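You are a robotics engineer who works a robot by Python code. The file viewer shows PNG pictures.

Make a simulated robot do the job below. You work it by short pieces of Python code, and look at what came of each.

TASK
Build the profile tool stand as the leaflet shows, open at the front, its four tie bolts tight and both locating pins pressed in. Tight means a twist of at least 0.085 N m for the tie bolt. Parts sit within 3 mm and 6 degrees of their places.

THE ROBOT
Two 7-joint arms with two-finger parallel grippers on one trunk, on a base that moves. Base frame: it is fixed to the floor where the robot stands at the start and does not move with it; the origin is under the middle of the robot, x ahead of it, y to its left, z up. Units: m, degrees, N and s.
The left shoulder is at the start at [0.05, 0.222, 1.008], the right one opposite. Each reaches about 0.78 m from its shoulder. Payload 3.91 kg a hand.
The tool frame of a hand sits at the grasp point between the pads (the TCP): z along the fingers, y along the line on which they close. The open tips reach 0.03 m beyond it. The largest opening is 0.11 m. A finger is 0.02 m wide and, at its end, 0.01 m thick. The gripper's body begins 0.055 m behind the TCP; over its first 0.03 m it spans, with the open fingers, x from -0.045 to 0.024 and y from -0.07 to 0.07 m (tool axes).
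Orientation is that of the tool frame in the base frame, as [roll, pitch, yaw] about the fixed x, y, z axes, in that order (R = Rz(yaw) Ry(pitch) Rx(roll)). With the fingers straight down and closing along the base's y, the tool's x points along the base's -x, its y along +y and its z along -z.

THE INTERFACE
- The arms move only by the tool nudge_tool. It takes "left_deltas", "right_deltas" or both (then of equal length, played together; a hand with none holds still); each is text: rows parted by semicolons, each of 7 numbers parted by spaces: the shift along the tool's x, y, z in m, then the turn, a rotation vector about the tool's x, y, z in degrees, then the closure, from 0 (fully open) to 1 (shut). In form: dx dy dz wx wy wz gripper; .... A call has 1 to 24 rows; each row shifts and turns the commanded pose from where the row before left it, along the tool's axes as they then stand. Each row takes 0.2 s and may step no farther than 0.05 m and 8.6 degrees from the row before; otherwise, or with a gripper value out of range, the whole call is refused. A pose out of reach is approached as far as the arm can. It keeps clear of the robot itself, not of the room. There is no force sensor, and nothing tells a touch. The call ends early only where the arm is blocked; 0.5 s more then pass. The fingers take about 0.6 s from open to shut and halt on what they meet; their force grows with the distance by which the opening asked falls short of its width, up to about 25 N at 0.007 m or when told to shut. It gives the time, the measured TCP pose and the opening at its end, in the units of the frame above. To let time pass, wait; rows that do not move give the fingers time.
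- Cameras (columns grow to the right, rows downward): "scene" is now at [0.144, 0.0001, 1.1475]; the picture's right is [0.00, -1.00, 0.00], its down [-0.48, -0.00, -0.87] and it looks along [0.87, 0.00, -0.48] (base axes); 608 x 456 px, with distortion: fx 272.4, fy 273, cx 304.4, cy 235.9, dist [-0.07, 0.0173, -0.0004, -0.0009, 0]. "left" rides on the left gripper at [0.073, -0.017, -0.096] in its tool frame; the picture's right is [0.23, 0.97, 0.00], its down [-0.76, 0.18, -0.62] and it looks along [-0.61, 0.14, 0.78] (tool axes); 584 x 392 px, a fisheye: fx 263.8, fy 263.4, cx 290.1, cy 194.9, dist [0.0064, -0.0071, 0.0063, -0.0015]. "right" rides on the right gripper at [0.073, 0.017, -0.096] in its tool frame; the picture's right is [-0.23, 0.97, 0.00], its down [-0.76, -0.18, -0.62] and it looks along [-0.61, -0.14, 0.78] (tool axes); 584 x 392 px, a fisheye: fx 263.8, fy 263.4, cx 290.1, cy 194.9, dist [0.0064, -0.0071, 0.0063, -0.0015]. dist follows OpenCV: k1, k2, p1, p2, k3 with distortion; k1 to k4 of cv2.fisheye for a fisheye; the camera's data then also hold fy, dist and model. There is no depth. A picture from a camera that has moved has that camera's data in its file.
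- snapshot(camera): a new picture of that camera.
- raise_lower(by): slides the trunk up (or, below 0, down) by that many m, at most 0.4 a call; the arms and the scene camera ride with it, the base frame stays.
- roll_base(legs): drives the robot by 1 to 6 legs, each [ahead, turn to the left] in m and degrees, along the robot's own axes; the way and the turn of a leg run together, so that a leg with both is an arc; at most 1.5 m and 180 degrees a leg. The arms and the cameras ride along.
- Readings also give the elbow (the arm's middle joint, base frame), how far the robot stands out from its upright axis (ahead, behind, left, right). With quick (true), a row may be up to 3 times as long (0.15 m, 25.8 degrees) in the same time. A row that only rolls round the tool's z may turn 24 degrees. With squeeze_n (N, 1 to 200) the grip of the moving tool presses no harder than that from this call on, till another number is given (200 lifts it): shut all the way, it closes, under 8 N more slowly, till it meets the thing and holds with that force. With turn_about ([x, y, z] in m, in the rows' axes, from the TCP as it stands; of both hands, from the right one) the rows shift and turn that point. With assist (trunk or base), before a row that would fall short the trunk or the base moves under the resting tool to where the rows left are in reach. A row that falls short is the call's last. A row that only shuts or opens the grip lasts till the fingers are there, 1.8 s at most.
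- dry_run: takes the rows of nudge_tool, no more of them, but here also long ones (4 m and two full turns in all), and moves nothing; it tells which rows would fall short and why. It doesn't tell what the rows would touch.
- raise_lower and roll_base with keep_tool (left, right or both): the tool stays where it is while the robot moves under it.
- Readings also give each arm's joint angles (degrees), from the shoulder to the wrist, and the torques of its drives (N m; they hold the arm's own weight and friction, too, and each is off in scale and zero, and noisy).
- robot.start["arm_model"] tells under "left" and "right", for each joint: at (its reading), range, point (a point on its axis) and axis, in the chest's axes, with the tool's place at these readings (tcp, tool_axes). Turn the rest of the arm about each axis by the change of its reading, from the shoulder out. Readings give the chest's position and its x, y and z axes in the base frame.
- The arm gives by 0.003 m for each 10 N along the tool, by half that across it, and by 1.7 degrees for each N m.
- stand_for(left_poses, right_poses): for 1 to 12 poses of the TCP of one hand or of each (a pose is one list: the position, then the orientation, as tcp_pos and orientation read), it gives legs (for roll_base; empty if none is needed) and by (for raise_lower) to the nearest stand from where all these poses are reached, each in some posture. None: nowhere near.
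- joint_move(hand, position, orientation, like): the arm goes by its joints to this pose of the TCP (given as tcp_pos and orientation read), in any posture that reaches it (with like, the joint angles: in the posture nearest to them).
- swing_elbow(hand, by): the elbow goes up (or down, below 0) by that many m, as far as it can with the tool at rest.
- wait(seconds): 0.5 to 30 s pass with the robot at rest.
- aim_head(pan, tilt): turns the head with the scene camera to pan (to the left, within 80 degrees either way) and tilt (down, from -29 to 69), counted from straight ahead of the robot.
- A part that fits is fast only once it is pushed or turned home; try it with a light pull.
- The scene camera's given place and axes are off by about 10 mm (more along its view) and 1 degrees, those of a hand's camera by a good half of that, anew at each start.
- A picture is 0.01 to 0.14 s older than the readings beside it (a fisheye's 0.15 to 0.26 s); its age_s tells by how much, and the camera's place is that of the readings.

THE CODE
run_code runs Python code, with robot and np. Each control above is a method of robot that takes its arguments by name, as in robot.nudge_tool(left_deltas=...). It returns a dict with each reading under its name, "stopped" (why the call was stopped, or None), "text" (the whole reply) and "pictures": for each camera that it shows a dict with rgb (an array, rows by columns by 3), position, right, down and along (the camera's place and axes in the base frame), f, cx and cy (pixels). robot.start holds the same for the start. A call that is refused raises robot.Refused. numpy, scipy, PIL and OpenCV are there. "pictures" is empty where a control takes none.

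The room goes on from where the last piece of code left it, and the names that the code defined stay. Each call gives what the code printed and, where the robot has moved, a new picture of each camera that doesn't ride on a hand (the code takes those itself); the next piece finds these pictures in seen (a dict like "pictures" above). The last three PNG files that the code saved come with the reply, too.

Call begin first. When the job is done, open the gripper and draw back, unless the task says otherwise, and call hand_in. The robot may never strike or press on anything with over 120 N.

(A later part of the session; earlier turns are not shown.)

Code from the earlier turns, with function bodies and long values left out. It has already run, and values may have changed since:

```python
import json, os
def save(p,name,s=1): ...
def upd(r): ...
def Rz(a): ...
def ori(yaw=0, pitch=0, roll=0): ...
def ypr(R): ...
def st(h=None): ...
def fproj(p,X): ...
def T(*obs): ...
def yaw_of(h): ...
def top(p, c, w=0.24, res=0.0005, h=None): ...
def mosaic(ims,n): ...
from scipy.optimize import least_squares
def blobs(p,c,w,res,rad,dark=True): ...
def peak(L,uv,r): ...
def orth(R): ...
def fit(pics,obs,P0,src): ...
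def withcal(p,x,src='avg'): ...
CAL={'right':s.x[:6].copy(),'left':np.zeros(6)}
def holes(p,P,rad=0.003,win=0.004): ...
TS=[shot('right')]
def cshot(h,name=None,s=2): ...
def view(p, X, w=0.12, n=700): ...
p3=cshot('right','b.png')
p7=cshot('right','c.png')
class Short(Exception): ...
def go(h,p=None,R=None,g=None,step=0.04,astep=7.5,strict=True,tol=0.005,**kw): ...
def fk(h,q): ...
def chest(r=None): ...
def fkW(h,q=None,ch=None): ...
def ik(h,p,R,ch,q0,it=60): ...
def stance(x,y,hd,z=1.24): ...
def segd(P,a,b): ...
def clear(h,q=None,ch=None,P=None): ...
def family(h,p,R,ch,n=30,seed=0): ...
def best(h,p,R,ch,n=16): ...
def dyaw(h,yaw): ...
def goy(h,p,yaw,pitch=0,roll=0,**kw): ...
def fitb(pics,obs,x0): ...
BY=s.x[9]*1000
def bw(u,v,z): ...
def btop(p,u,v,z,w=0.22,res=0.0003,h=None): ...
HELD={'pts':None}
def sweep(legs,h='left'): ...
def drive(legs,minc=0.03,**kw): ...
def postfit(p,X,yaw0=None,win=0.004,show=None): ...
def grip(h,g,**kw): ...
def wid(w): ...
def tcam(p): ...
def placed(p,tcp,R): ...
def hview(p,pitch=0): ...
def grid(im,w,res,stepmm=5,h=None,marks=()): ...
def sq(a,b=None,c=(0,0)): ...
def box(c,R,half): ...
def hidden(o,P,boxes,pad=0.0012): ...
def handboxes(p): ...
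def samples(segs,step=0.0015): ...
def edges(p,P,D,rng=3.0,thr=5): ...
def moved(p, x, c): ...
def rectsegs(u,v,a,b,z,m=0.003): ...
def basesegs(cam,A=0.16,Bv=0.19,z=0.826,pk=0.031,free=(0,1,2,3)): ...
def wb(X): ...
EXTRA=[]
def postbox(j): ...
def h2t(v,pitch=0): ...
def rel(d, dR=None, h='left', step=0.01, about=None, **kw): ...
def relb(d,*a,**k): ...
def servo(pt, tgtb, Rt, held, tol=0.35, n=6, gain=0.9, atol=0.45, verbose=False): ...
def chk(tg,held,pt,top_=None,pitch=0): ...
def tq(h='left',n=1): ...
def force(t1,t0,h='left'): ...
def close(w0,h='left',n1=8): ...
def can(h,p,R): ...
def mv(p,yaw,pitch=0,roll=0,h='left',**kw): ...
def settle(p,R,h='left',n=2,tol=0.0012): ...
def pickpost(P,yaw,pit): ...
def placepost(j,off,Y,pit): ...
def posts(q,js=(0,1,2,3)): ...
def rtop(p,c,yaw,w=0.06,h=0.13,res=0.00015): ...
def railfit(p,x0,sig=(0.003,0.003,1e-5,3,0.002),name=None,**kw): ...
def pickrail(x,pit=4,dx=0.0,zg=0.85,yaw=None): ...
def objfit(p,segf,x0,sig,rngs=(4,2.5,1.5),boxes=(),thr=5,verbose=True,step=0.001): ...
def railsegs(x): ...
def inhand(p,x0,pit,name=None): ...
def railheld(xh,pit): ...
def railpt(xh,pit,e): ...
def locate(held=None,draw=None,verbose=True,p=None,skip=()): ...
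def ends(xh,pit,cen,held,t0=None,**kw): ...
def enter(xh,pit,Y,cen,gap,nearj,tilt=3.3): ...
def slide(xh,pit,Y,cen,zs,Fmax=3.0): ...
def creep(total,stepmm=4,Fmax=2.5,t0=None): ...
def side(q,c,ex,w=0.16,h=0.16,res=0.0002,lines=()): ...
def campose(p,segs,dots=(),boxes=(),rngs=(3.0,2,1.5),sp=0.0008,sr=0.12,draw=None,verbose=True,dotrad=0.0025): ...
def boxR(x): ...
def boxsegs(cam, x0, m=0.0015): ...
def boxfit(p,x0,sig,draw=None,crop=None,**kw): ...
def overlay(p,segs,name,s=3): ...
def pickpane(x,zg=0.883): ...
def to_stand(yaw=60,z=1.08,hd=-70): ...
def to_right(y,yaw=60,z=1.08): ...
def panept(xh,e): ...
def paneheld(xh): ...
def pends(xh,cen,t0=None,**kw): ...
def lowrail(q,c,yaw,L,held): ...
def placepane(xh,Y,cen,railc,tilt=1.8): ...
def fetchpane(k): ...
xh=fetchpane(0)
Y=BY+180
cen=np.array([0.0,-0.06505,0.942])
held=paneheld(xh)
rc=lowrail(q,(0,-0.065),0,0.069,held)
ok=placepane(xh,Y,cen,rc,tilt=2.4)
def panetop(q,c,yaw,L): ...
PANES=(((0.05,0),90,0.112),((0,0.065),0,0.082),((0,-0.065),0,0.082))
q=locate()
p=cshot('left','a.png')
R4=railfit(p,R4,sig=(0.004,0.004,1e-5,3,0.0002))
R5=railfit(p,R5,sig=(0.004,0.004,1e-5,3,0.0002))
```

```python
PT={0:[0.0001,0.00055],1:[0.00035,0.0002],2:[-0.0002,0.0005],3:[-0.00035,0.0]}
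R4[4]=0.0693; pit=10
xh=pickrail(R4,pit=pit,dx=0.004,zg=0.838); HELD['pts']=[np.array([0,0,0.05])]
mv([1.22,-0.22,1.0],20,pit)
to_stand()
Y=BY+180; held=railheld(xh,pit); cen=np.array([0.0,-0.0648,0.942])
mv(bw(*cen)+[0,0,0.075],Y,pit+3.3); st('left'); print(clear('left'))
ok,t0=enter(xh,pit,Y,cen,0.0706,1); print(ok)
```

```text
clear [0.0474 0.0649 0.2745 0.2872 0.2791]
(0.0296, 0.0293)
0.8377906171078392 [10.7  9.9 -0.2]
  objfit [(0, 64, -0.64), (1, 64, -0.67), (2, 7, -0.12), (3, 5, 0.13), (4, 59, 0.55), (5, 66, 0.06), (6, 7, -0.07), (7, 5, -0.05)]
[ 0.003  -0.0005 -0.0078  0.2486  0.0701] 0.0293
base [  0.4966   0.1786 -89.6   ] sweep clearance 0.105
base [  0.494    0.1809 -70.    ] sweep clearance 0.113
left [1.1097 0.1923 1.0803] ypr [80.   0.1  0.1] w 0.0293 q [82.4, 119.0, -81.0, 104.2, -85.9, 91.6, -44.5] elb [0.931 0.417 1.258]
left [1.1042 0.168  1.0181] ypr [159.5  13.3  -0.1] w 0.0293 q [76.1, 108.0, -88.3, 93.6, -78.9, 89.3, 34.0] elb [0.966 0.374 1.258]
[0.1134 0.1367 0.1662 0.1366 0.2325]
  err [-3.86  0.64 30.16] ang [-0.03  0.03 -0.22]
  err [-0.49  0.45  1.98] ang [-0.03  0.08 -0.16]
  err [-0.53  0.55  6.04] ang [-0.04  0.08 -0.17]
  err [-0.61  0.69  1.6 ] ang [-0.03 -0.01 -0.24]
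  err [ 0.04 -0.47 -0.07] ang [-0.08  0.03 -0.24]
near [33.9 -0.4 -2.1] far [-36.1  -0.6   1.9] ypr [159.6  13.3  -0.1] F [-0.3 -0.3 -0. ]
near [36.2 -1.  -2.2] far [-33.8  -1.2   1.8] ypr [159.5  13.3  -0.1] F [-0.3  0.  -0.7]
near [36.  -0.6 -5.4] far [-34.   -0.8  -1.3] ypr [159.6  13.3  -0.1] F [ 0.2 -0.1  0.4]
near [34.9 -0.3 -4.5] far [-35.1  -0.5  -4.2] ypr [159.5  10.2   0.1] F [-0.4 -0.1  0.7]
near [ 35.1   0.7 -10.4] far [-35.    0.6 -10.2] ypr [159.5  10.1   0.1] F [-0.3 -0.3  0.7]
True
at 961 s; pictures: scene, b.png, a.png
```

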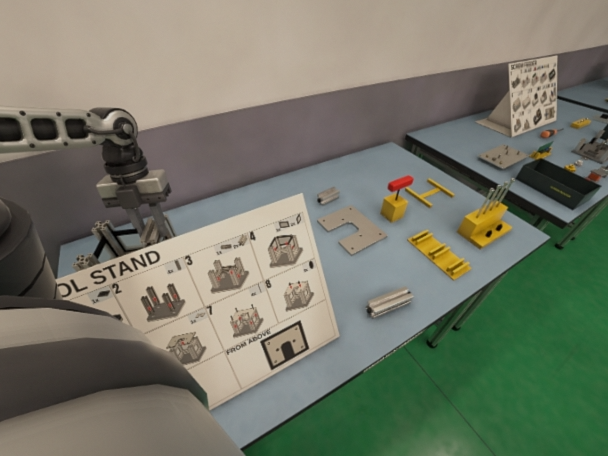

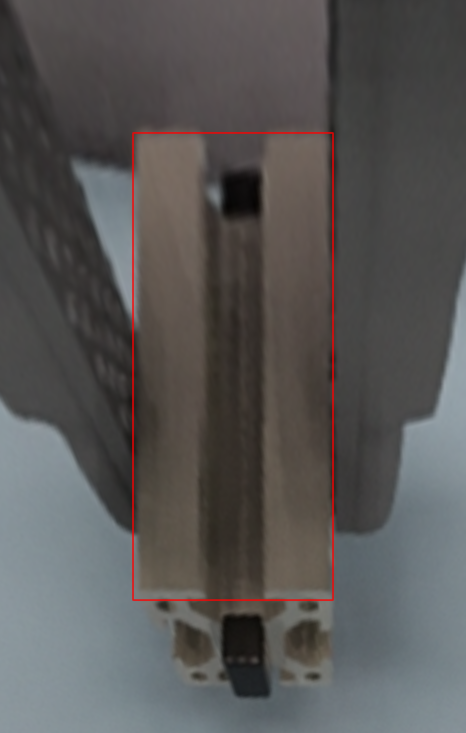

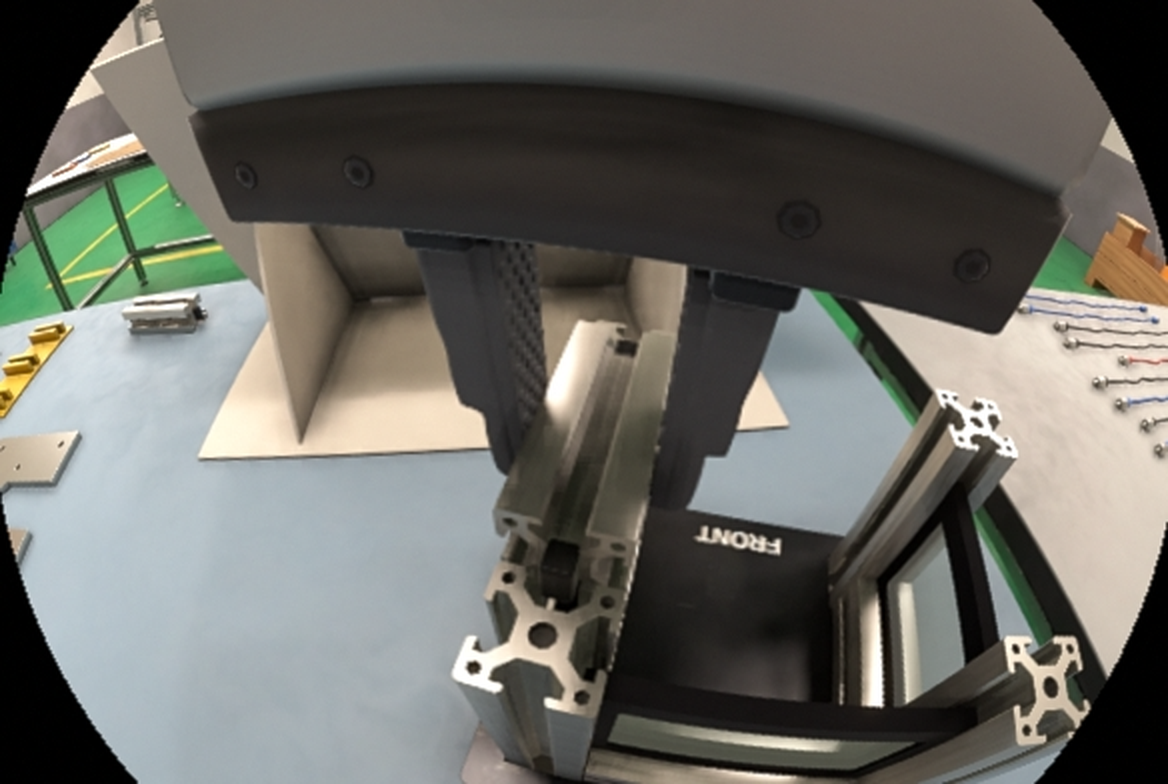

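```python
def seat(xh,pit,Y,cen,lat):
    held=railheld(xh,pit); q,E,F=ends(xh,pit,cen,held); t0=tq(n=2); lat=np.array(lat,float)
    for i in range(4):
        m=E.mean(0)
        if i and np.abs(lat-m[:2]).max()<0.5: break
        relb([*((lat-m[:2])*0.75),-20-m[2]],step=0.004); q,E,F=ends(xh,pit,cen,held,t0)
        if F[2]>3: return False
    creep(31+E.mean(0)[2]+2.5,3.5,Fmax=3); q,E,F=ends(xh,pit,cen,held)
    save(q['rgb'][::-1,::-1].copy(),'a.png',2)
    if E.mean(0)[2]>-29: return False
    relb([0,0,1.0]); print(grip('left',wid(0.04))); HELD['pts']=None
    rel([0,0,0.07],step=0.02); return True
ok=seat(xh,pit,Y,cen,[0,0.3]); print(ok)
if ok:
    EXTRA.append(box(bw(0,-0.065,0.9255),Rz(BY),[0.035,0.015,0.014]))
    mv(bw(0.0,-0.02,1.03),Y,0,g=0); q=locate(draw='a.png'); posts(q)
```

```text
near [ 35.1   0.8 -10.3] far [-35.    0.6 -10.2] ypr [159.5  10.1   0.1] F [0. 0. 0.]
near [ 35.4  -0.1 -20.7] far [-34.7  -0.2 -20.5] ypr [159.5  10.1   0. ] F [-0.  0.  0.]
cmd 3.5 moved 1.5 F [ 0.2 -0.2 -0.3]
cmd 7.0 moved 5.9 F [ 0.  -0.3 -0.5]
cmd 10.5 moved 8.8 F [ 0.5 -0.5  0.8]
cmd 12.913449873261456 moved 9.1 F [ 0.2 -0.2  6.7]
near [ 35.6  -0.4 -29.4] far [-34.4  -0.6 -29.3] ypr [159.5  10.    0.1] F [0. 0. 0.]
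0.0405
True
campose n 145 dots 0 med px 0.17 dx [ 0.08 -0.09  0.78] dr [0.01 0.01 0.06]
  tops [[0.1, 0.22], [-0.1, 0.1], [0.8, 0.0]]
  post 0 [  0.18   0.39   0.03  15.84 505.5 ]
  post 1 [  0.65   0.17  -0.11  16.01 430.73]
  post 2 [ -0.01   0.66   0.76  16.07 123.31]
  post 3 [ -1.01  -0.16  -0.09  16.15 326.95]
at 977 s; pictures: scene, a.png
```

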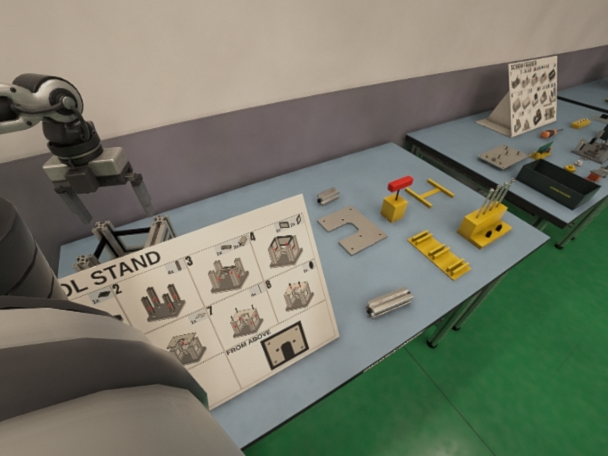

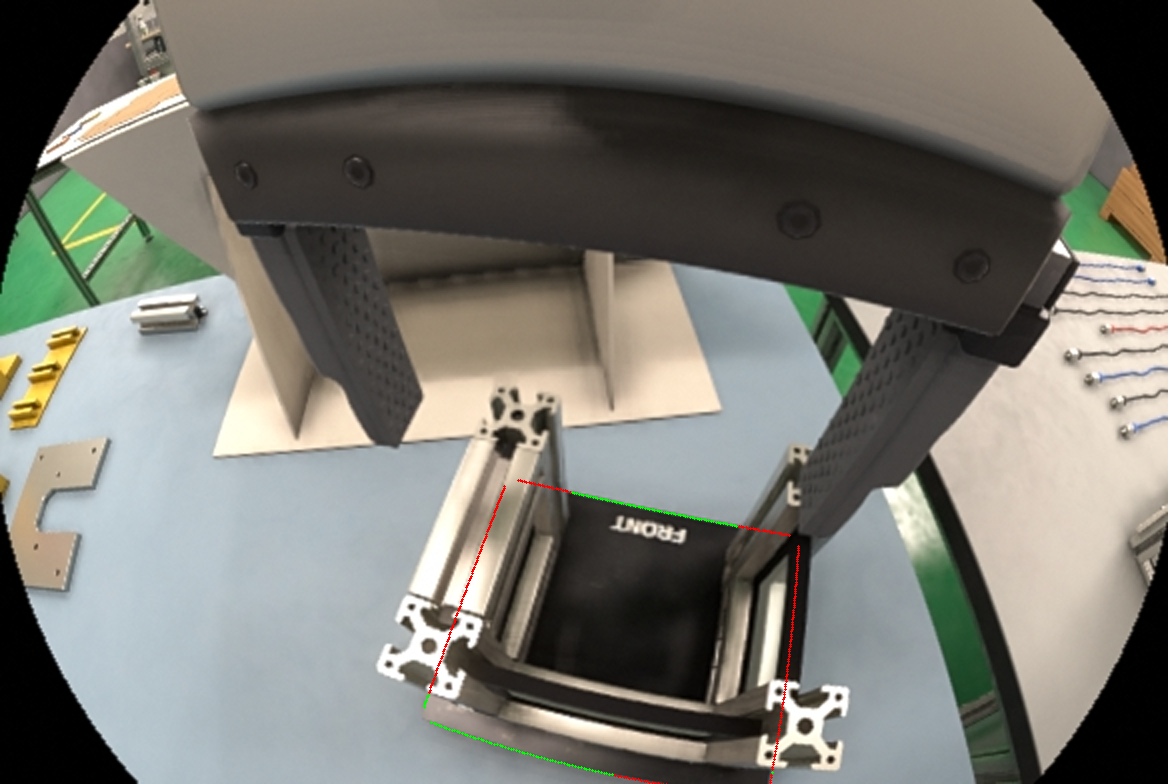

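```python
mv([1.10,0.05,1.02],100,0); mv([1.085,0.055,0.985],BY+90,20); q=locate(verbose=False)
save(side(q,bw(0,-0.080,0.89),Rz(BY)[:,0],0.16,0.15,lines=(0.826,0.856,0.912,0.942)),'c.png')
mv([1.10,0.07,1.06],BY+90,5)
to_right(-0.19)
mv([R5[0],R5[1],0.95],97.5,0); st('left'); print(clear('left'))
p=cshot('left'); R5=railfit(p,R5,sig=(0.004,0.004,1e-5,3,0.0002)); print(R5); R5[4]=0.0693; pit=0
xh=pickrail(R5,pit=pit,dx=0.0,zg=0.838); HELD['pts']=[np.array([0,0,0.05])]
mv([1.15,-0.33,1.0],80,pit)
to_stand()
Y=BY+180; held=railheld(xh,pit); cen=np.array([0.0,0.0655,0.942])
mv(bw(*cen)+[0,0,0.07],Y,pit+3.3); st('left'); print(clear('left'))
ok,t0=enter(xh,pit,Y,cen,0.0703,0); print(ok)
if ok: ok=seat(xh,pit,Y,cen,[0,0.5]); print(ok)
if ok:
    EXTRA.append(box(bw(0,0.065,0.9255),Rz(BY),[0.035,0.015,0.014]))
    mv(bw(0.0,0.0,1.04),Y,0,g=0); q=locate(draw='a.png'); posts(q)
```

```text
base [  0.4879  -0.1879 -91.    ] sweep clearance 0.109
left [ 1.0751 -0.4123  1.076 ] ypr [38.8 -0.3  0.1] w 0.1099 q [81.0, 116.0, -80.1, 101.1, -85.6, 91.1, -64.7] elb [ 0.991 -0.139  1.26 ]
left [ 1.1701 -0.3231  0.9512] ypr [97.4  0.4  0. ] w 0.1099 q [84.1, 117.5, -108.0, 79.1, -82.6, 68.0, -31.8] elb [ 0.985 -0.131  1.247]
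[0.1126 0.1328 0.2862 0.2632 0.3563]
  objfit [(0, 65, -0.02), (1, 64, 0.14), (2, 7, 0.01), (3, 7, 0.09), (4, 65, -0.42), (5, 65, 0.12), (6, 7, 0.06), (7, 7, -0.04)]
[ 1.1712 -0.3224  0.83   97.5446  0.0694]
clear [0.1111 0.1328 0.2903 0.2964 0.3765]
(0.0297, 0.0295)
0.8369177924364409 [98.  -0.   0.1]
  objfit [(0, 64, -0.68), (1, 64, 0.49), (2, 7, -0.02), (3, 4, -0.07), (4, 59, 0.14), (5, 45, 0.07), (6, 7, -0.03), (7, 4, -0.17)]
[-0.0007 -0.0004 -0.0066  0.408   0.0693] 0.0295
base [  0.4912   0.1801 -90.    ] sweep clearance 0.110
base [  0.4927   0.1794 -69.5   ] sweep clearance 0.117
left [1.1131 0.2127 1.0816] ypr [81.7 -0.   0. ] w 0.0295 q [75.8, 120.6, -77.1, 102.1, -82.8, 89.1, -46.5] elb [0.918 0.424 1.272]
left [1.1485 0.2891 1.0103] ypr [159.5   3.2   0.2] w 0.0295 q [72.7, 121.0, -91.6, 87.4, -79.2, 77.3, 13.7] elb [0.92  0.427 1.278]
[0.1344 0.1433 0.1885 0.1661 0.2587]
  err [-1.2   0.   24.37] ang [ 0.18 -0.06 -0.3 ]
  err [ 0.27 -1.2   2.37] ang [ 0.2   0.   -0.28]
  err [ 0.21 -0.99  6.46] ang [ 0.2   0.   -0.29]
  err [ 0.19 -0.21  1.1 ] ang [ 0.16 -0.07 -0.32]
  err [ 0.01 -0.05  0.65] ang [ 0.17 -0.05 -0.32]
near [35.2 -0.1 -1.8] far [-34.   -0.5   2.2] ypr [159.5   3.3   0.2] F [ 0.5  0.1 -0.5]
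near [35.   0.2 -2. ] far [-34.2  -0.2   2. ] ypr [159.5   3.3   0.2] F [0.1 0.2 0.2]
near [35.   0.1 -6.1] far [-34.2  -0.3  -2.2] ypr [159.5   3.2   0.1] F [ 0.3 -0.2  0.1]
near [34.7  0.4 -4.8] far [-34.6   0.5  -4.6] ypr [159.1   0.2  -0.4] F [ 0.1  0.1 -0.2]
near [ 34.8   0.1 -10.3] far [-34.5   0.3 -10.2] ypr [159.    0.1  -0.5] F [ 0.4  0.  -0.6]
True
near [ 34.7   0.2 -10.2] far [-34.6   0.4 -10.1] ypr [159.    0.1  -0.5] F [0. 0. 0.]
near [ 34.8   0.1 -20. ] far [-34.5   0.3 -19.9] ypr [159.    0.1  -0.4] F [ 0.2 -0.3 -0.6]
cmd 3.5 moved 3.7 F [-0.   0.2  0.1]
cmd 7.0 moved 6.9 F [-0.1  0.2 -0.7]
cmd 10.5 moved 9.6 F [-0.1  0.2  5.2]
near [ 34.9  -0.4 -29.5] far [-34.4  -0.2 -29.4] ypr [159.1   0.1  -0.4] F [0. 0. 0.]
0.0404
True
campose n 171 dots 0 med px 0.22 dx [0.46 0.18 1.05] dr [0.05 0.01 0.06]
  tops [[-0.2, -0.6], [-0.58, -0.7], [-0.3, -0.7]]
  post 0 [  0.04   0.76   0.03  15.84 456.68]
  post 1 [  0.55   0.53  -0.27  16.02 446.97]
  post 2 [ -0.53   0.55   0.38  16.11 259.79]
  post 3 [ -0.38   0.18   0.38  16.11 303.45]
at 1040 s; pictures: scene, c.png, b.png, a.png
```

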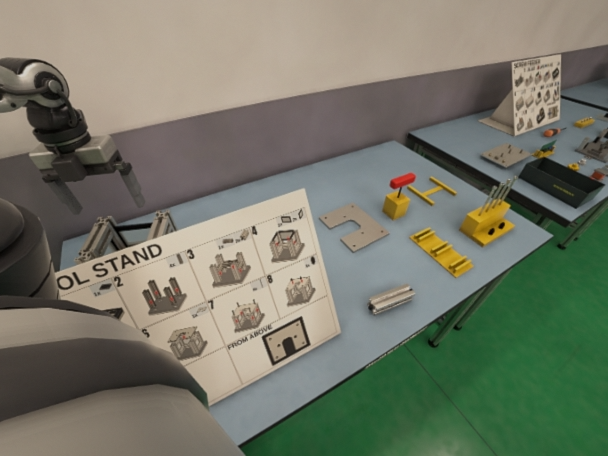

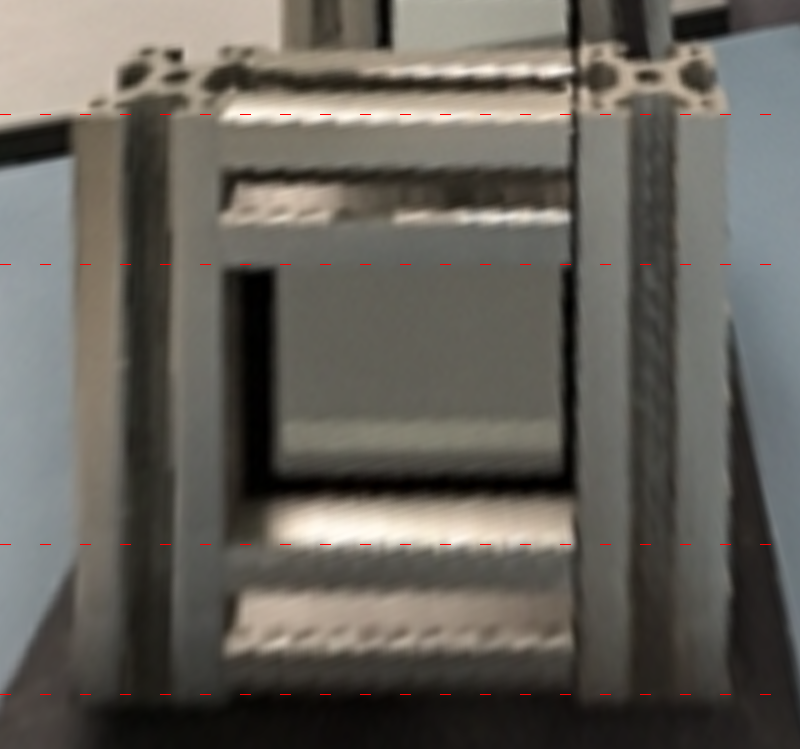

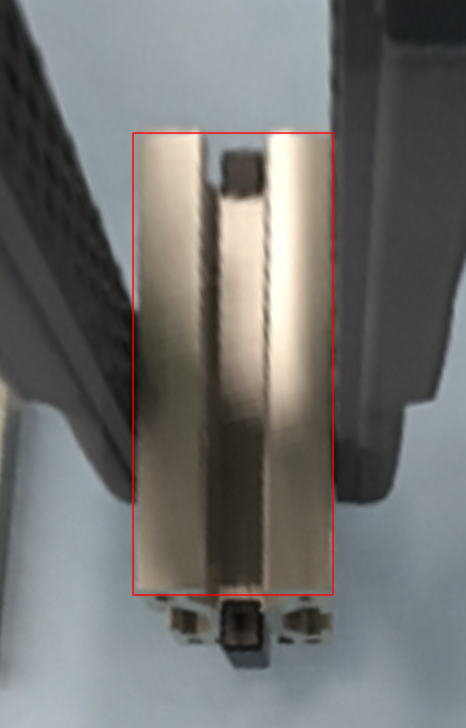

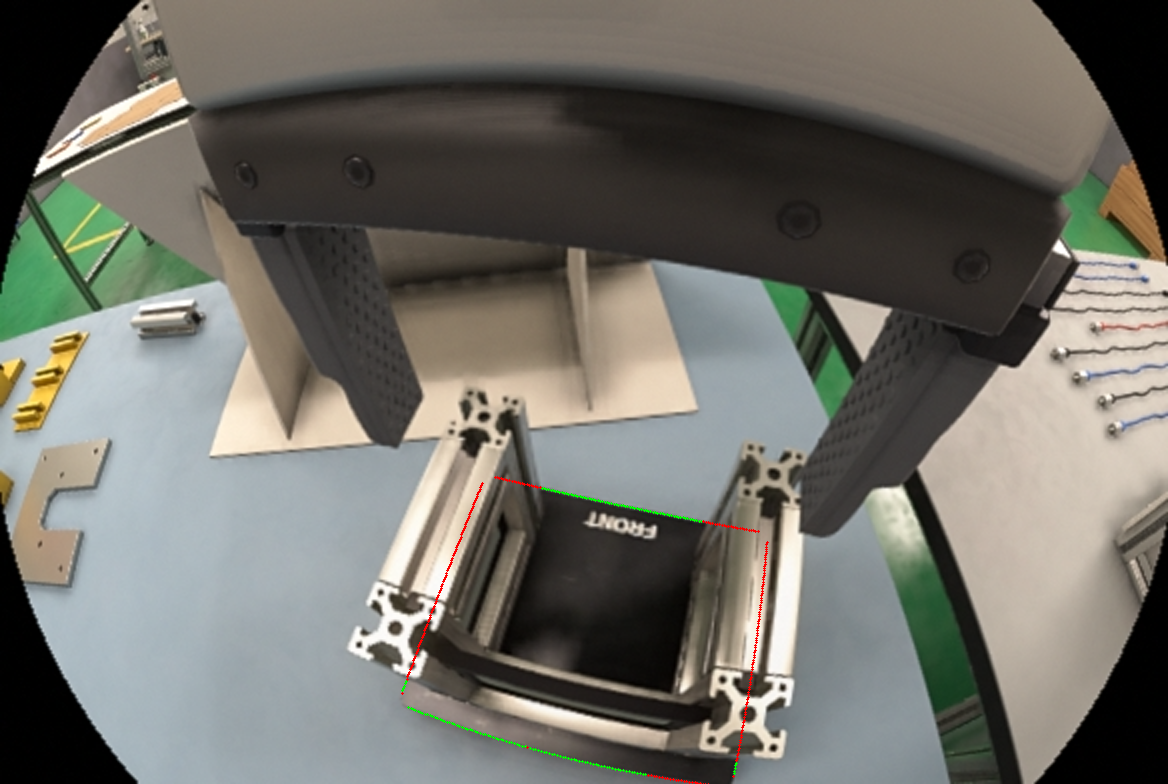

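```python
to_right(0.02)
mv([0.95,-0.28,1.06],70,0); mv([0.79,-0.25,0.97],82,0); st('left'); print(clear('left'))
p=cshot('left'); R6=railfit(p,[0.778,-0.238,0.83,84,0.0993],sig=(0.006,0.006,1e-5,4,0.0002),rngs=(8,4,2),name='c.png'); print(R6)
```

```text
base [  0.4862   0.019  -90.3   ] sweep clearance 0.122
left [ 1.0784 -0.2035  1.081 ] ypr [39.5 -0.1 -0. ] w 0.1102 q [72.0, 115.4, -73.9, 100.0, -82.5, 88.4, -64.6] elb [0.988 0.074 1.276]
left [ 0.791  -0.2489  0.9711] ypr [81.4 -0.   0.3] w 0.1102 q [56.4, 86.6, -75.3, 138.7, -105.5, 78.9, 44.9] elb [ 1.008 -0.065  1.224]
[0.0822 0.0736 0.1438 0.1213 0.2013]
  objfit [(0, 95, -0.51), (1, 92, 0.03), (2, 7, -0.04), (3, 7, -0.1), (4, 95, 0.26), (5, 95, -1.26), (6, 7, 0.02), (7, 7, -0.06)]
[ 0.78   -0.2277  0.83   82.7462  0.0994]
at 1050 s; pictures: scene, c.png
```

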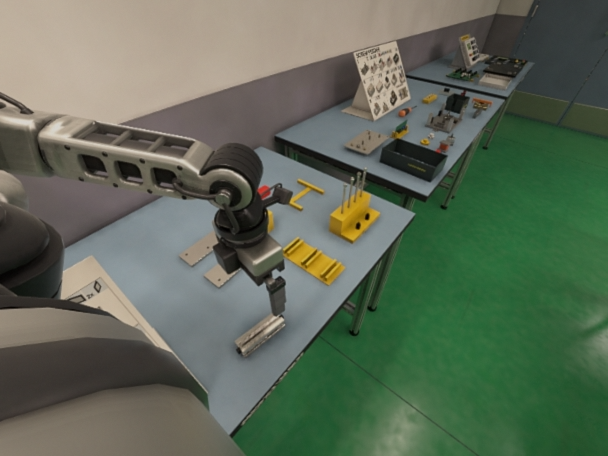

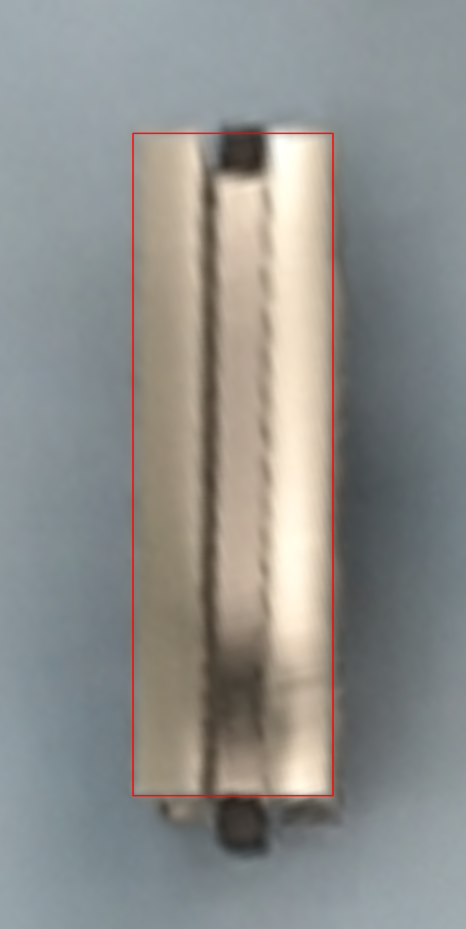

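```python
R6[4]=0.0993
for z in (0.93,0.89):
    mv([R6[0],R6[1],z],R6[3],0,g=wid(0.055)); c=clear('left'); print(z,c)
    if c.min()<0.06:
        upd(robot.swing_elbow(hand='left',by=0.04)); print('swung',clear('left'))
st('left')
```

```text
0.93 [0.0725 0.0483 0.122  0.0974 0.1779]
swung [0.0951 0.0677 0.1224 0.0979 0.1783]
0.89 [0.088  0.057  0.1128 0.0938 0.1716]
swung [0.0985 0.0662 0.1123 0.093  0.171 ]
left [ 0.7785 -0.2283  0.8892] ypr [82.7 -0.   0.2] w 0.0543 q [99.0, 74.7, -143.0, 134.2, -122.4, 57.9, 60.8] elb [ 0.996 -0.124  1.242]
at 1055 s; pictures: scene
```

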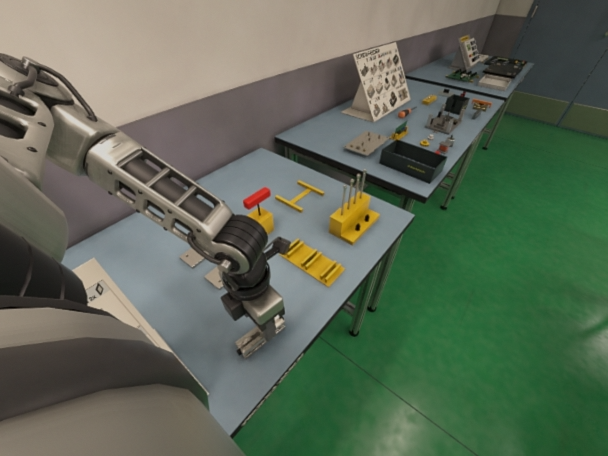

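```python
print(can('left',[R6[0],R6[1],0.838],ori(R6[3])))
pit=0; xh=pickrail(R6,pit=pit,dx=0.0,zg=0.84); HELD['pts']=[np.array([0,0,0.05])]; st('left')
mv([0.80,-0.26,0.98],82,0); mv([0.92,-0.30,1.06],70,0); st('left')
to_stand()
PT={0:[0.0001,0.0006],1:[0.0004,0.0003],2:[-0.0003,0.0005],3:[-0.0004,0.0]}
Y=BY+90; held=railheld(xh,pit); cen=np.array([0.0504,0.00045,0.942])
mv(bw(*cen)+[0,0,0.07],Y,pit+2.3); st('left'); print(clear('left'))
ok,t0=enter(xh,pit,Y,cen,0.1003,1,tilt=2.3); print(ok)
if ok: ok=seat(xh,pit,Y,cen,[0.2,0]); print(ok)
if ok:
    EXTRA.append(box(bw(0.05,0,0.9255),Rz(BY),[0.015,0.05,0.014]))
    mv(bw(0.0,0.0,1.04),BY+180,0,g=0); q=locate(draw='a.png'); posts(q)
```

```text
(True, 'every row is in reach')
clear [0.0745 0.0448 0.098  0.0877 0.161 ]
(0.0298, 0.0298)
0.8400506518888191 [82.3  0.1  0.1]
  objfit [(0, 94, -0.28), (1, 89, 1.16), (2, 7, -0.21), (3, 7, -0.32), (4, 73, 0.24), (5, 86, -0.76), (6, 7, -0.14), (7, 7, -0.03)]
[-0.0008 -0.0004 -0.0097  0.2369  0.0994] 0.0297
left [ 0.7824 -0.2287  0.8791] ypr [82.3  0.1  0.1] w 0.0297 q [77.7, 78.1, -121.3, 132.5, -124.1, 61.5, 56.3] elb [ 1.    -0.107  1.217]
left [ 0.9202 -0.3006  1.061 ] ypr [69.7 -0.3  0.3] w 0.0297 q [97.0, 95.1, -95.0, 116.6, -89.4, 91.8, 1.4] elb [ 1.009 -0.026  1.24 ]
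base [  0.4849   0.1956 -89.5   ] sweep clearance 0.079
base [  0.4876   0.1884 -70.2   ] sweep clearance 0.078
left [1.1116 0.1999 1.0807] ypr [80.2 -0.  -0.4] w 0.0297 q [101.9, 117.7, -90.5, 102.5, -93.5, 100.7, -45.1] elb [0.931 0.421 1.219]
left [1.1753 0.2124 1.0148] ypr [69.6  2.3  0. ] w 0.0297 q [98.0, 110.6, -101.7, 84.8, -94.5, 86.5, -65.3] elb [0.954 0.395 1.227]
[0.0915 0.1119 0.2075 0.1712 0.2155]
  err [ 1.84  1.74 25.42] ang [-0.02  0.02 -0.38]
  err [-0.39 -0.02  2.73] ang [ 0.02 -0.09  0.05]
  err [-0.38 -0.    6.71] ang [ 0.01 -0.09  0.05]
  err [ 0.56 -0.27  1.92] ang [-0.03 -0.01  0.05]
  err [-0.29  0.17  0.15] ang [-0.02 -0.06  0.03]
near [ -0.2 -49.6  -1.3] far [-0.1 49.7  2.8] ypr [69.3  2.4 -0. ] F [ 0.2 -0.2  1.7]
near [ -0.2 -50.4  -0.9] far [-0.1 49.   3.1] ypr [69.3  2.3  0. ] F [ 0.2 -0.1  2.2]
near [ -0.4 -50.2  -6.2] far [-0.3 49.2 -2.1] ypr [69.3  2.4  0.1] F [ 0.1 -0.2  1.3]
near [ -0.2 -49.7  -4.7] far [-0.1 49.7 -4.7] ypr [69.3  0.  -0.1] F [-0.2 -0.1  2. ]
near [ -0.1 -49.9 -10.9] far [  0.   49.5 -10.8] ypr [69.3  0.1 -0.1] F [-0.1 -0.2  2.3]
True
near [ -0.1 -49.8 -10.8] far [  0.1  49.6 -10.7] ypr [69.3  0.1 -0.1] F [0. 0. 0.]
near [  0.2 -50.4 -19.6] far [  0.3  49.  -19.6] ypr [69.3  0.   0. ] F [ 0.4  0.2 -0.5]
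near [  0.2 -50.4 -19.6] far [  0.3  49.1 -19.6] ypr [69.3  0.   0. ] F [-0.1 -0.4 -0.6]
near [  0.3 -49.3 -21. ] far [  0.4  50.1 -20.9] ypr [69.3  0.1 -0.1] F [0.1 0.1 0.1]
cmd 3.5 moved 2.8 F [ 0.2 -0.1  0.4]
cmd 7.0 moved 5.5 F [-0.  -0.1  0.8]
cmd 10.5 moved 9.0 F [-0.1  1.1  4.4]
near [  0.4 -49.4 -30.5] far [  0.6  50.  -30.4] ypr [69.3  0.1 -0.1] F [0. 0. 0.]
0.0397
True
campose n 167 dots 0 med px 0.20 dx [0.08 0.25 1.12] dr [0.04 0.04 0.06]
  tops [[-0.0, -0.2], [-0.3, -0.1], [-0.1, -0.1]]
  post 0 [  0.04   0.76   0.03  15.84 449.39]
  post 1 [  0.62   0.34  -0.27  16.02 432.95]
  post 2 [ -0.08   0.5    0.38  16.11 258.26]
  post 3 [ -0.57   0.11   0.38  16.11 315.67]
at 1112 s; pictures: scene, b.png, a.png
```

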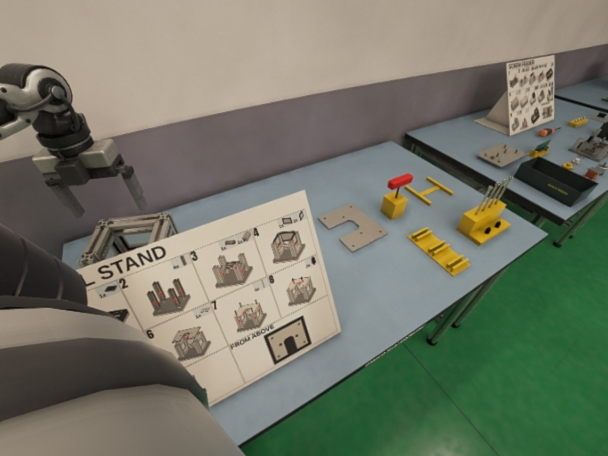

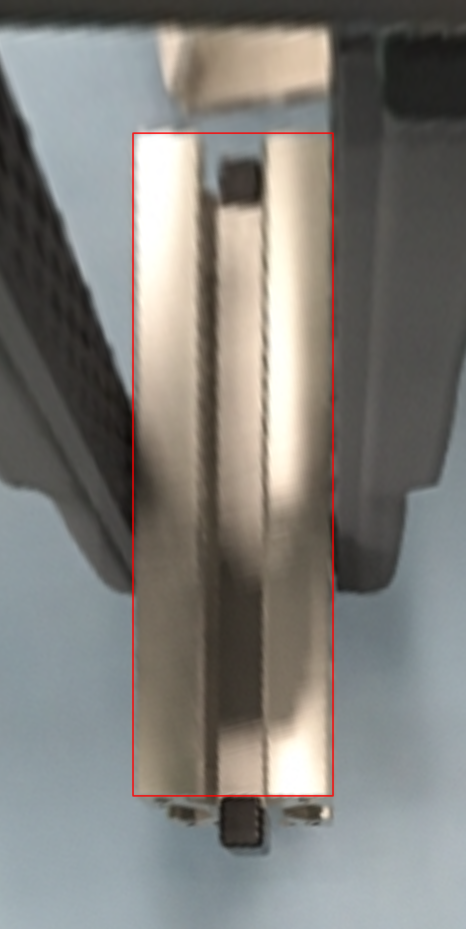

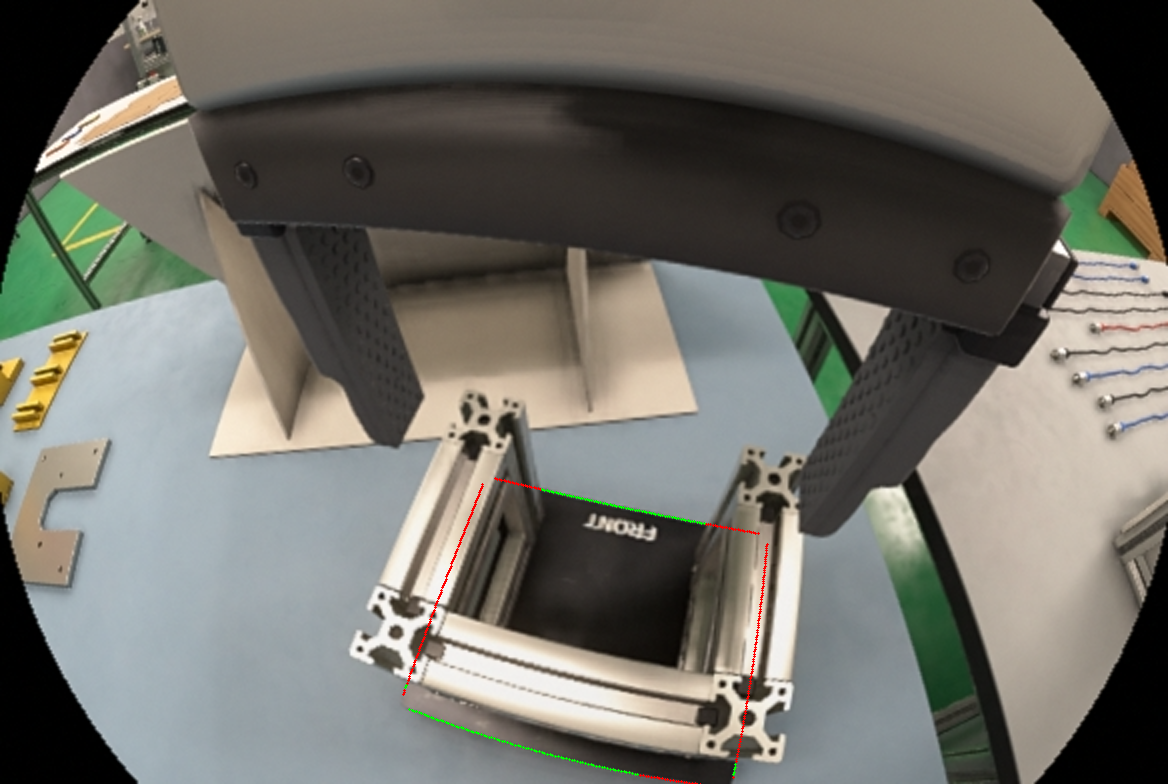

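```python
mv(bw(0.0,0.10,1.04),BY+250,5); mv(bw(0.0,0.155,0.99),BY+270,20); q=locate(verbose=False); print(clear('left'))
a=side(q,bw(0,0.080,0.89),-Rz(BY)[:,0],0.16,0.15,lines=(0.826,0.856,0.912,0.942))
mv(bw(0.0,0.10,1.05),BY+250,5); mv(bw(0.06,0.0,1.05),BY+180,0)
mv(bw(0.105,-0.06,1.0),BY+150,8); q=locate(verbose=False); print(clear('left'))
b=side(q,bw(0.065,0,0.89),Rz(BY)[:,1],0.19,0.15,lines=(0.826,0.856,0.912,0.942))
save(np.hstack([a,b]),'a.png',0.85)
save(top(withcal(TS[0],CAL['right']),[1.0228,-0.305,0.8072],0.18,0.0002),'b.png')
```

```text
[0.0758 0.097  0.2368 0.1944 0.2742]
[0.0981 0.129  0.2458 0.2067 0.3094]
at 1122 s; pictures: scene, a.png, b.png
```

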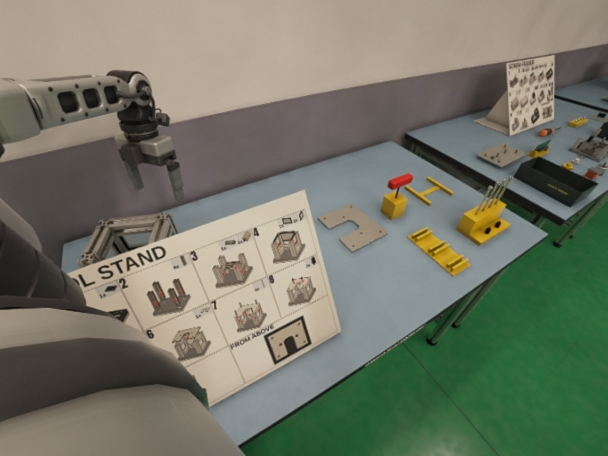

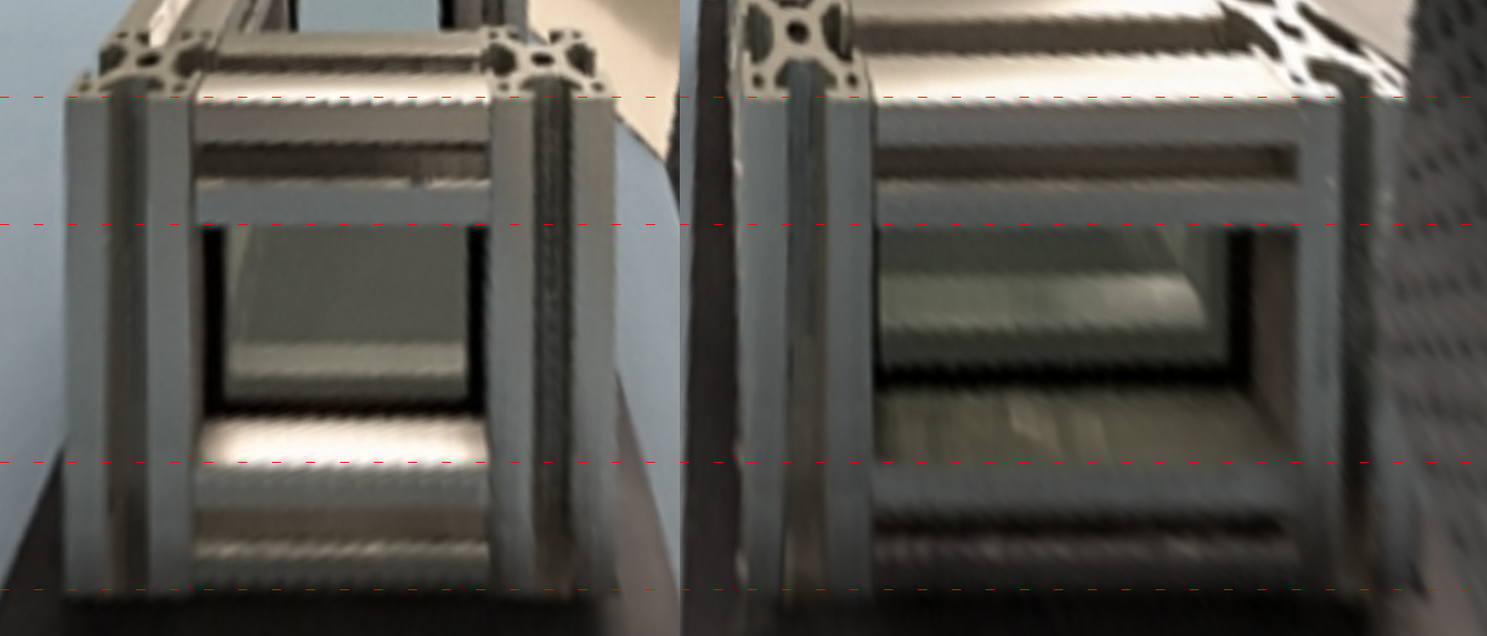

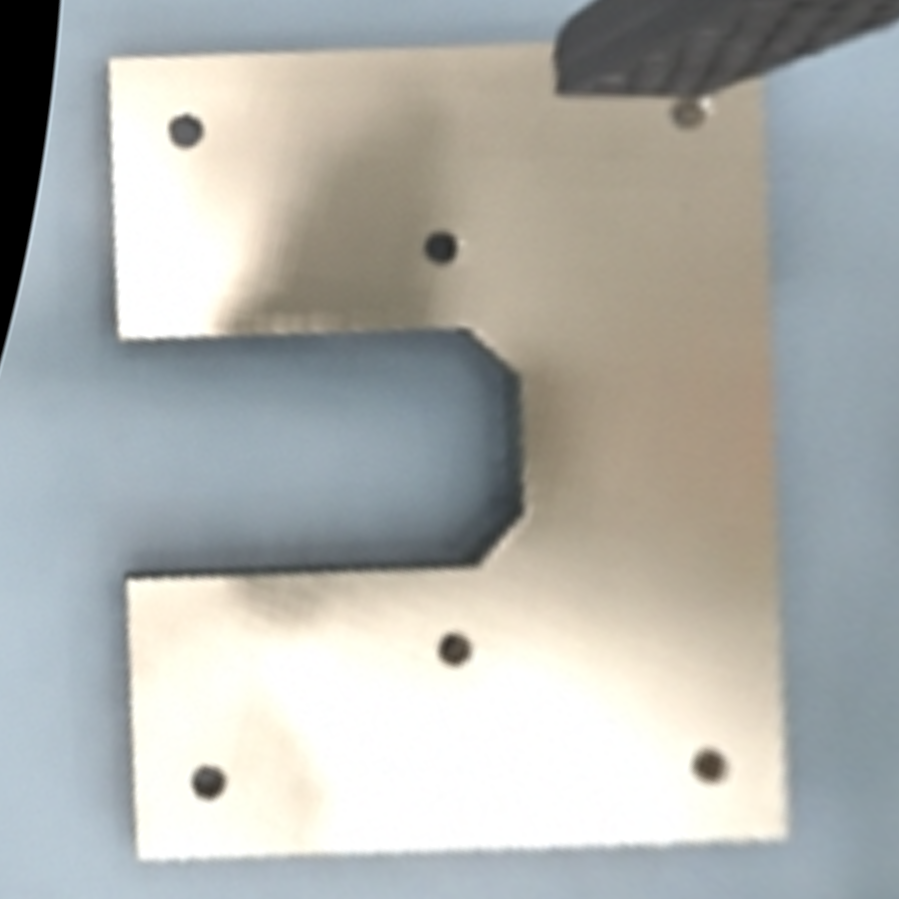

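```python
PH=np.array([[.05,.065,0],[.05,-.065,0],[-.05,.065,0],[-.05,-.065,0],[0,.04,0],[0,-.04,0]])
def platefit(p,x0,sig=(.003,.003,1e-5,2,1e-3,1e-3),boxes=(),win=0.003,use=range(6),verbose=True):
    # x: centre of the top face, yaw of its u axis, pitch, roll; from the six holes
    x0=np.array(x0,float); sig=np.array(sig); x=x0.copy()
    for it in range(2):
        P=PH@boxR(x).T+x[:3]; ob=[]
        for j in use:
            u=fproj(p,P[j])[0]
            if hidden(p['position'],P[j:j+1],list(boxes)+handboxes(p),0.002)[0] or not(6<u[1]<385) or np.hypot(u[0]-290,u[1]-195)>280: continue
            hh=holes(p,[P[j]],0.0032,win if it==0 else 0.001)[0]
            if hh[3]>12 and np.isfinite(hh[0]): ob.append((j,fproj(p,hh[:3])[0]))
        def f(z):
            y=x0+z*sig; P=PH@boxR(y).T+y[:3]
            return np.concatenate([(fproj(p,P[j])[0]-u) for j,u in ob]+[z*0.3])
        s=least_squares(f,(x-x0)/sig); x=x0+s.x*sig
    if verbose: print('  platefit',[j for j,u in ob],np.round(s.fun[:-6],2))
    return x
mv(bw(0.05,-0.06,1.06),BY+120,0)
to_right(-0.10)
PX=np.array([1.0228,-0.305,0.8065,-88,0,0])
mv([1.024,-0.335,0.95],2,0,g=wid(0.075)); st('left'); print(clear('left'))
p=cshot('left','a.png'); PX=platefit(p,PX,sig=(.003,.003,.002,2,1e-3,1e-3)); print(PX)
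print('key handle',T((p7,(397,428)),(p3,(52,432))),T((p7,(553,383)),(p3,(113,310))))
```

```text
base [  0.4933  -0.099  -89.    ] sweep clearance 0.080
left [ 1.0886 -0.3112  1.0801] ypr [41.3  0.1  0.1] w 0.1092 q [103.0, 113.5, -92.3, 100.0, -93.6, 100.5, -63.5] elb [ 0.995 -0.042  1.22 ]
left [ 1.0203 -0.337   0.9505] ypr [ 2. -0. -0.] w 0.0748 q [98.5, 109.6, -115.8, 108.9, -98.7, 74.1, -87.9] elb [ 1.001 -0.058  1.223]
[0.0847 0.1015 0.208  0.1837 0.2316]
  platefit [0, 1, 3, 4, 5] [ 0.    0.19  0.2  -0.14 -0.35 -0.04 -0.04  0.05  0.14 -0.03]
[  1.0223  -0.3056   0.8075 -86.9933   0.      -0.    ]
key handle (array([ 1.0144, -0.413 ,  0.9265]), [0.7, 0.7]) (array([ 1.0071, -0.4863,  0.9285]), [1.8, 1.8])
at 1131 s; pictures: scene, a.png
```

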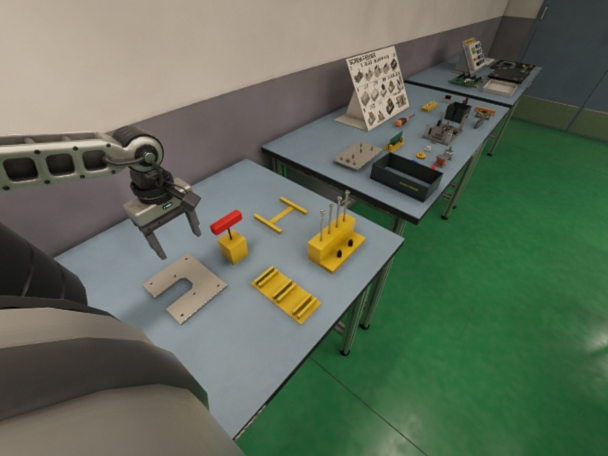

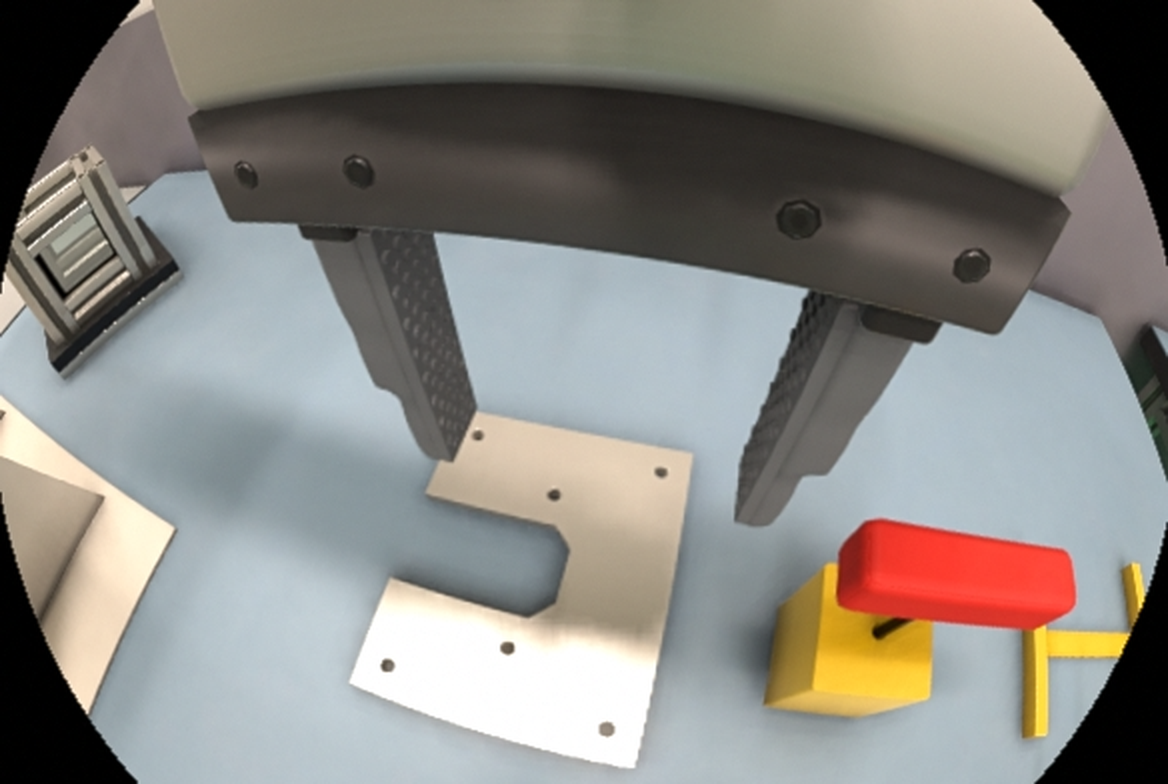

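```python
PX=np.array([1.0225,-0.3053,0.807,-87.6,0,0])
def pg(PX,z): return np.r_[(PX[:3]+Rz(PX[3])@[-0.0065,0.052,0])[:2],z]
mv([1.06,-0.30,0.99],50,0); mv(pg(PX,0.90),PX[3]+180,0,g=wid(0.078)); settle(pg(PX,0.90),ori(PX[3]+180)); print(clear('left'))
p=cshot('left'); PX=platefit(p,PX,sig=(.003,.003,.001,2,1e-3,1e-3)); print(PX)
mv(pg(PX,0.845),PX[3]+180,0,step=0.02); settle(pg(PX,0.845),ori(PX[3]+180)); print(clear('left'))
p=cshot('left','a.png'); PX=platefit(p,PX,sig=(.003,.003,.001,2,1e-3,1e-3)); print(PX,p['tcp'],pg(PX,0),ypr(p['R']))
```

```text
[0.0754 0.0878 0.2019 0.1968 0.2796]
  platefit [0, 1, 2, 4, 5] [ 0.14 -0.07 -0.24 -0.17  0.06  0.01  0.01  0.05 -0.03  0.14]
[  1.0232  -0.3049   0.8085 -86.9566  -0.      -0.    ]
[0.0892 0.1002 0.2048 0.2118 0.2937]
  platefit [0, 1, 2, 4, 5] [ 0.17 -0.34 -0.13 -0.3   0.1  -0.14 -0.15  0.61 -0.06  0.16]
[  1.0231  -0.3059   0.8079 -86.9595  -0.      -0.    ] [ 1.0742 -0.2957  0.8454] [ 1.0746 -0.2966  0.    ] [93.2 -0.   0.1]
at 1140 s; pictures: scene, a.png
```

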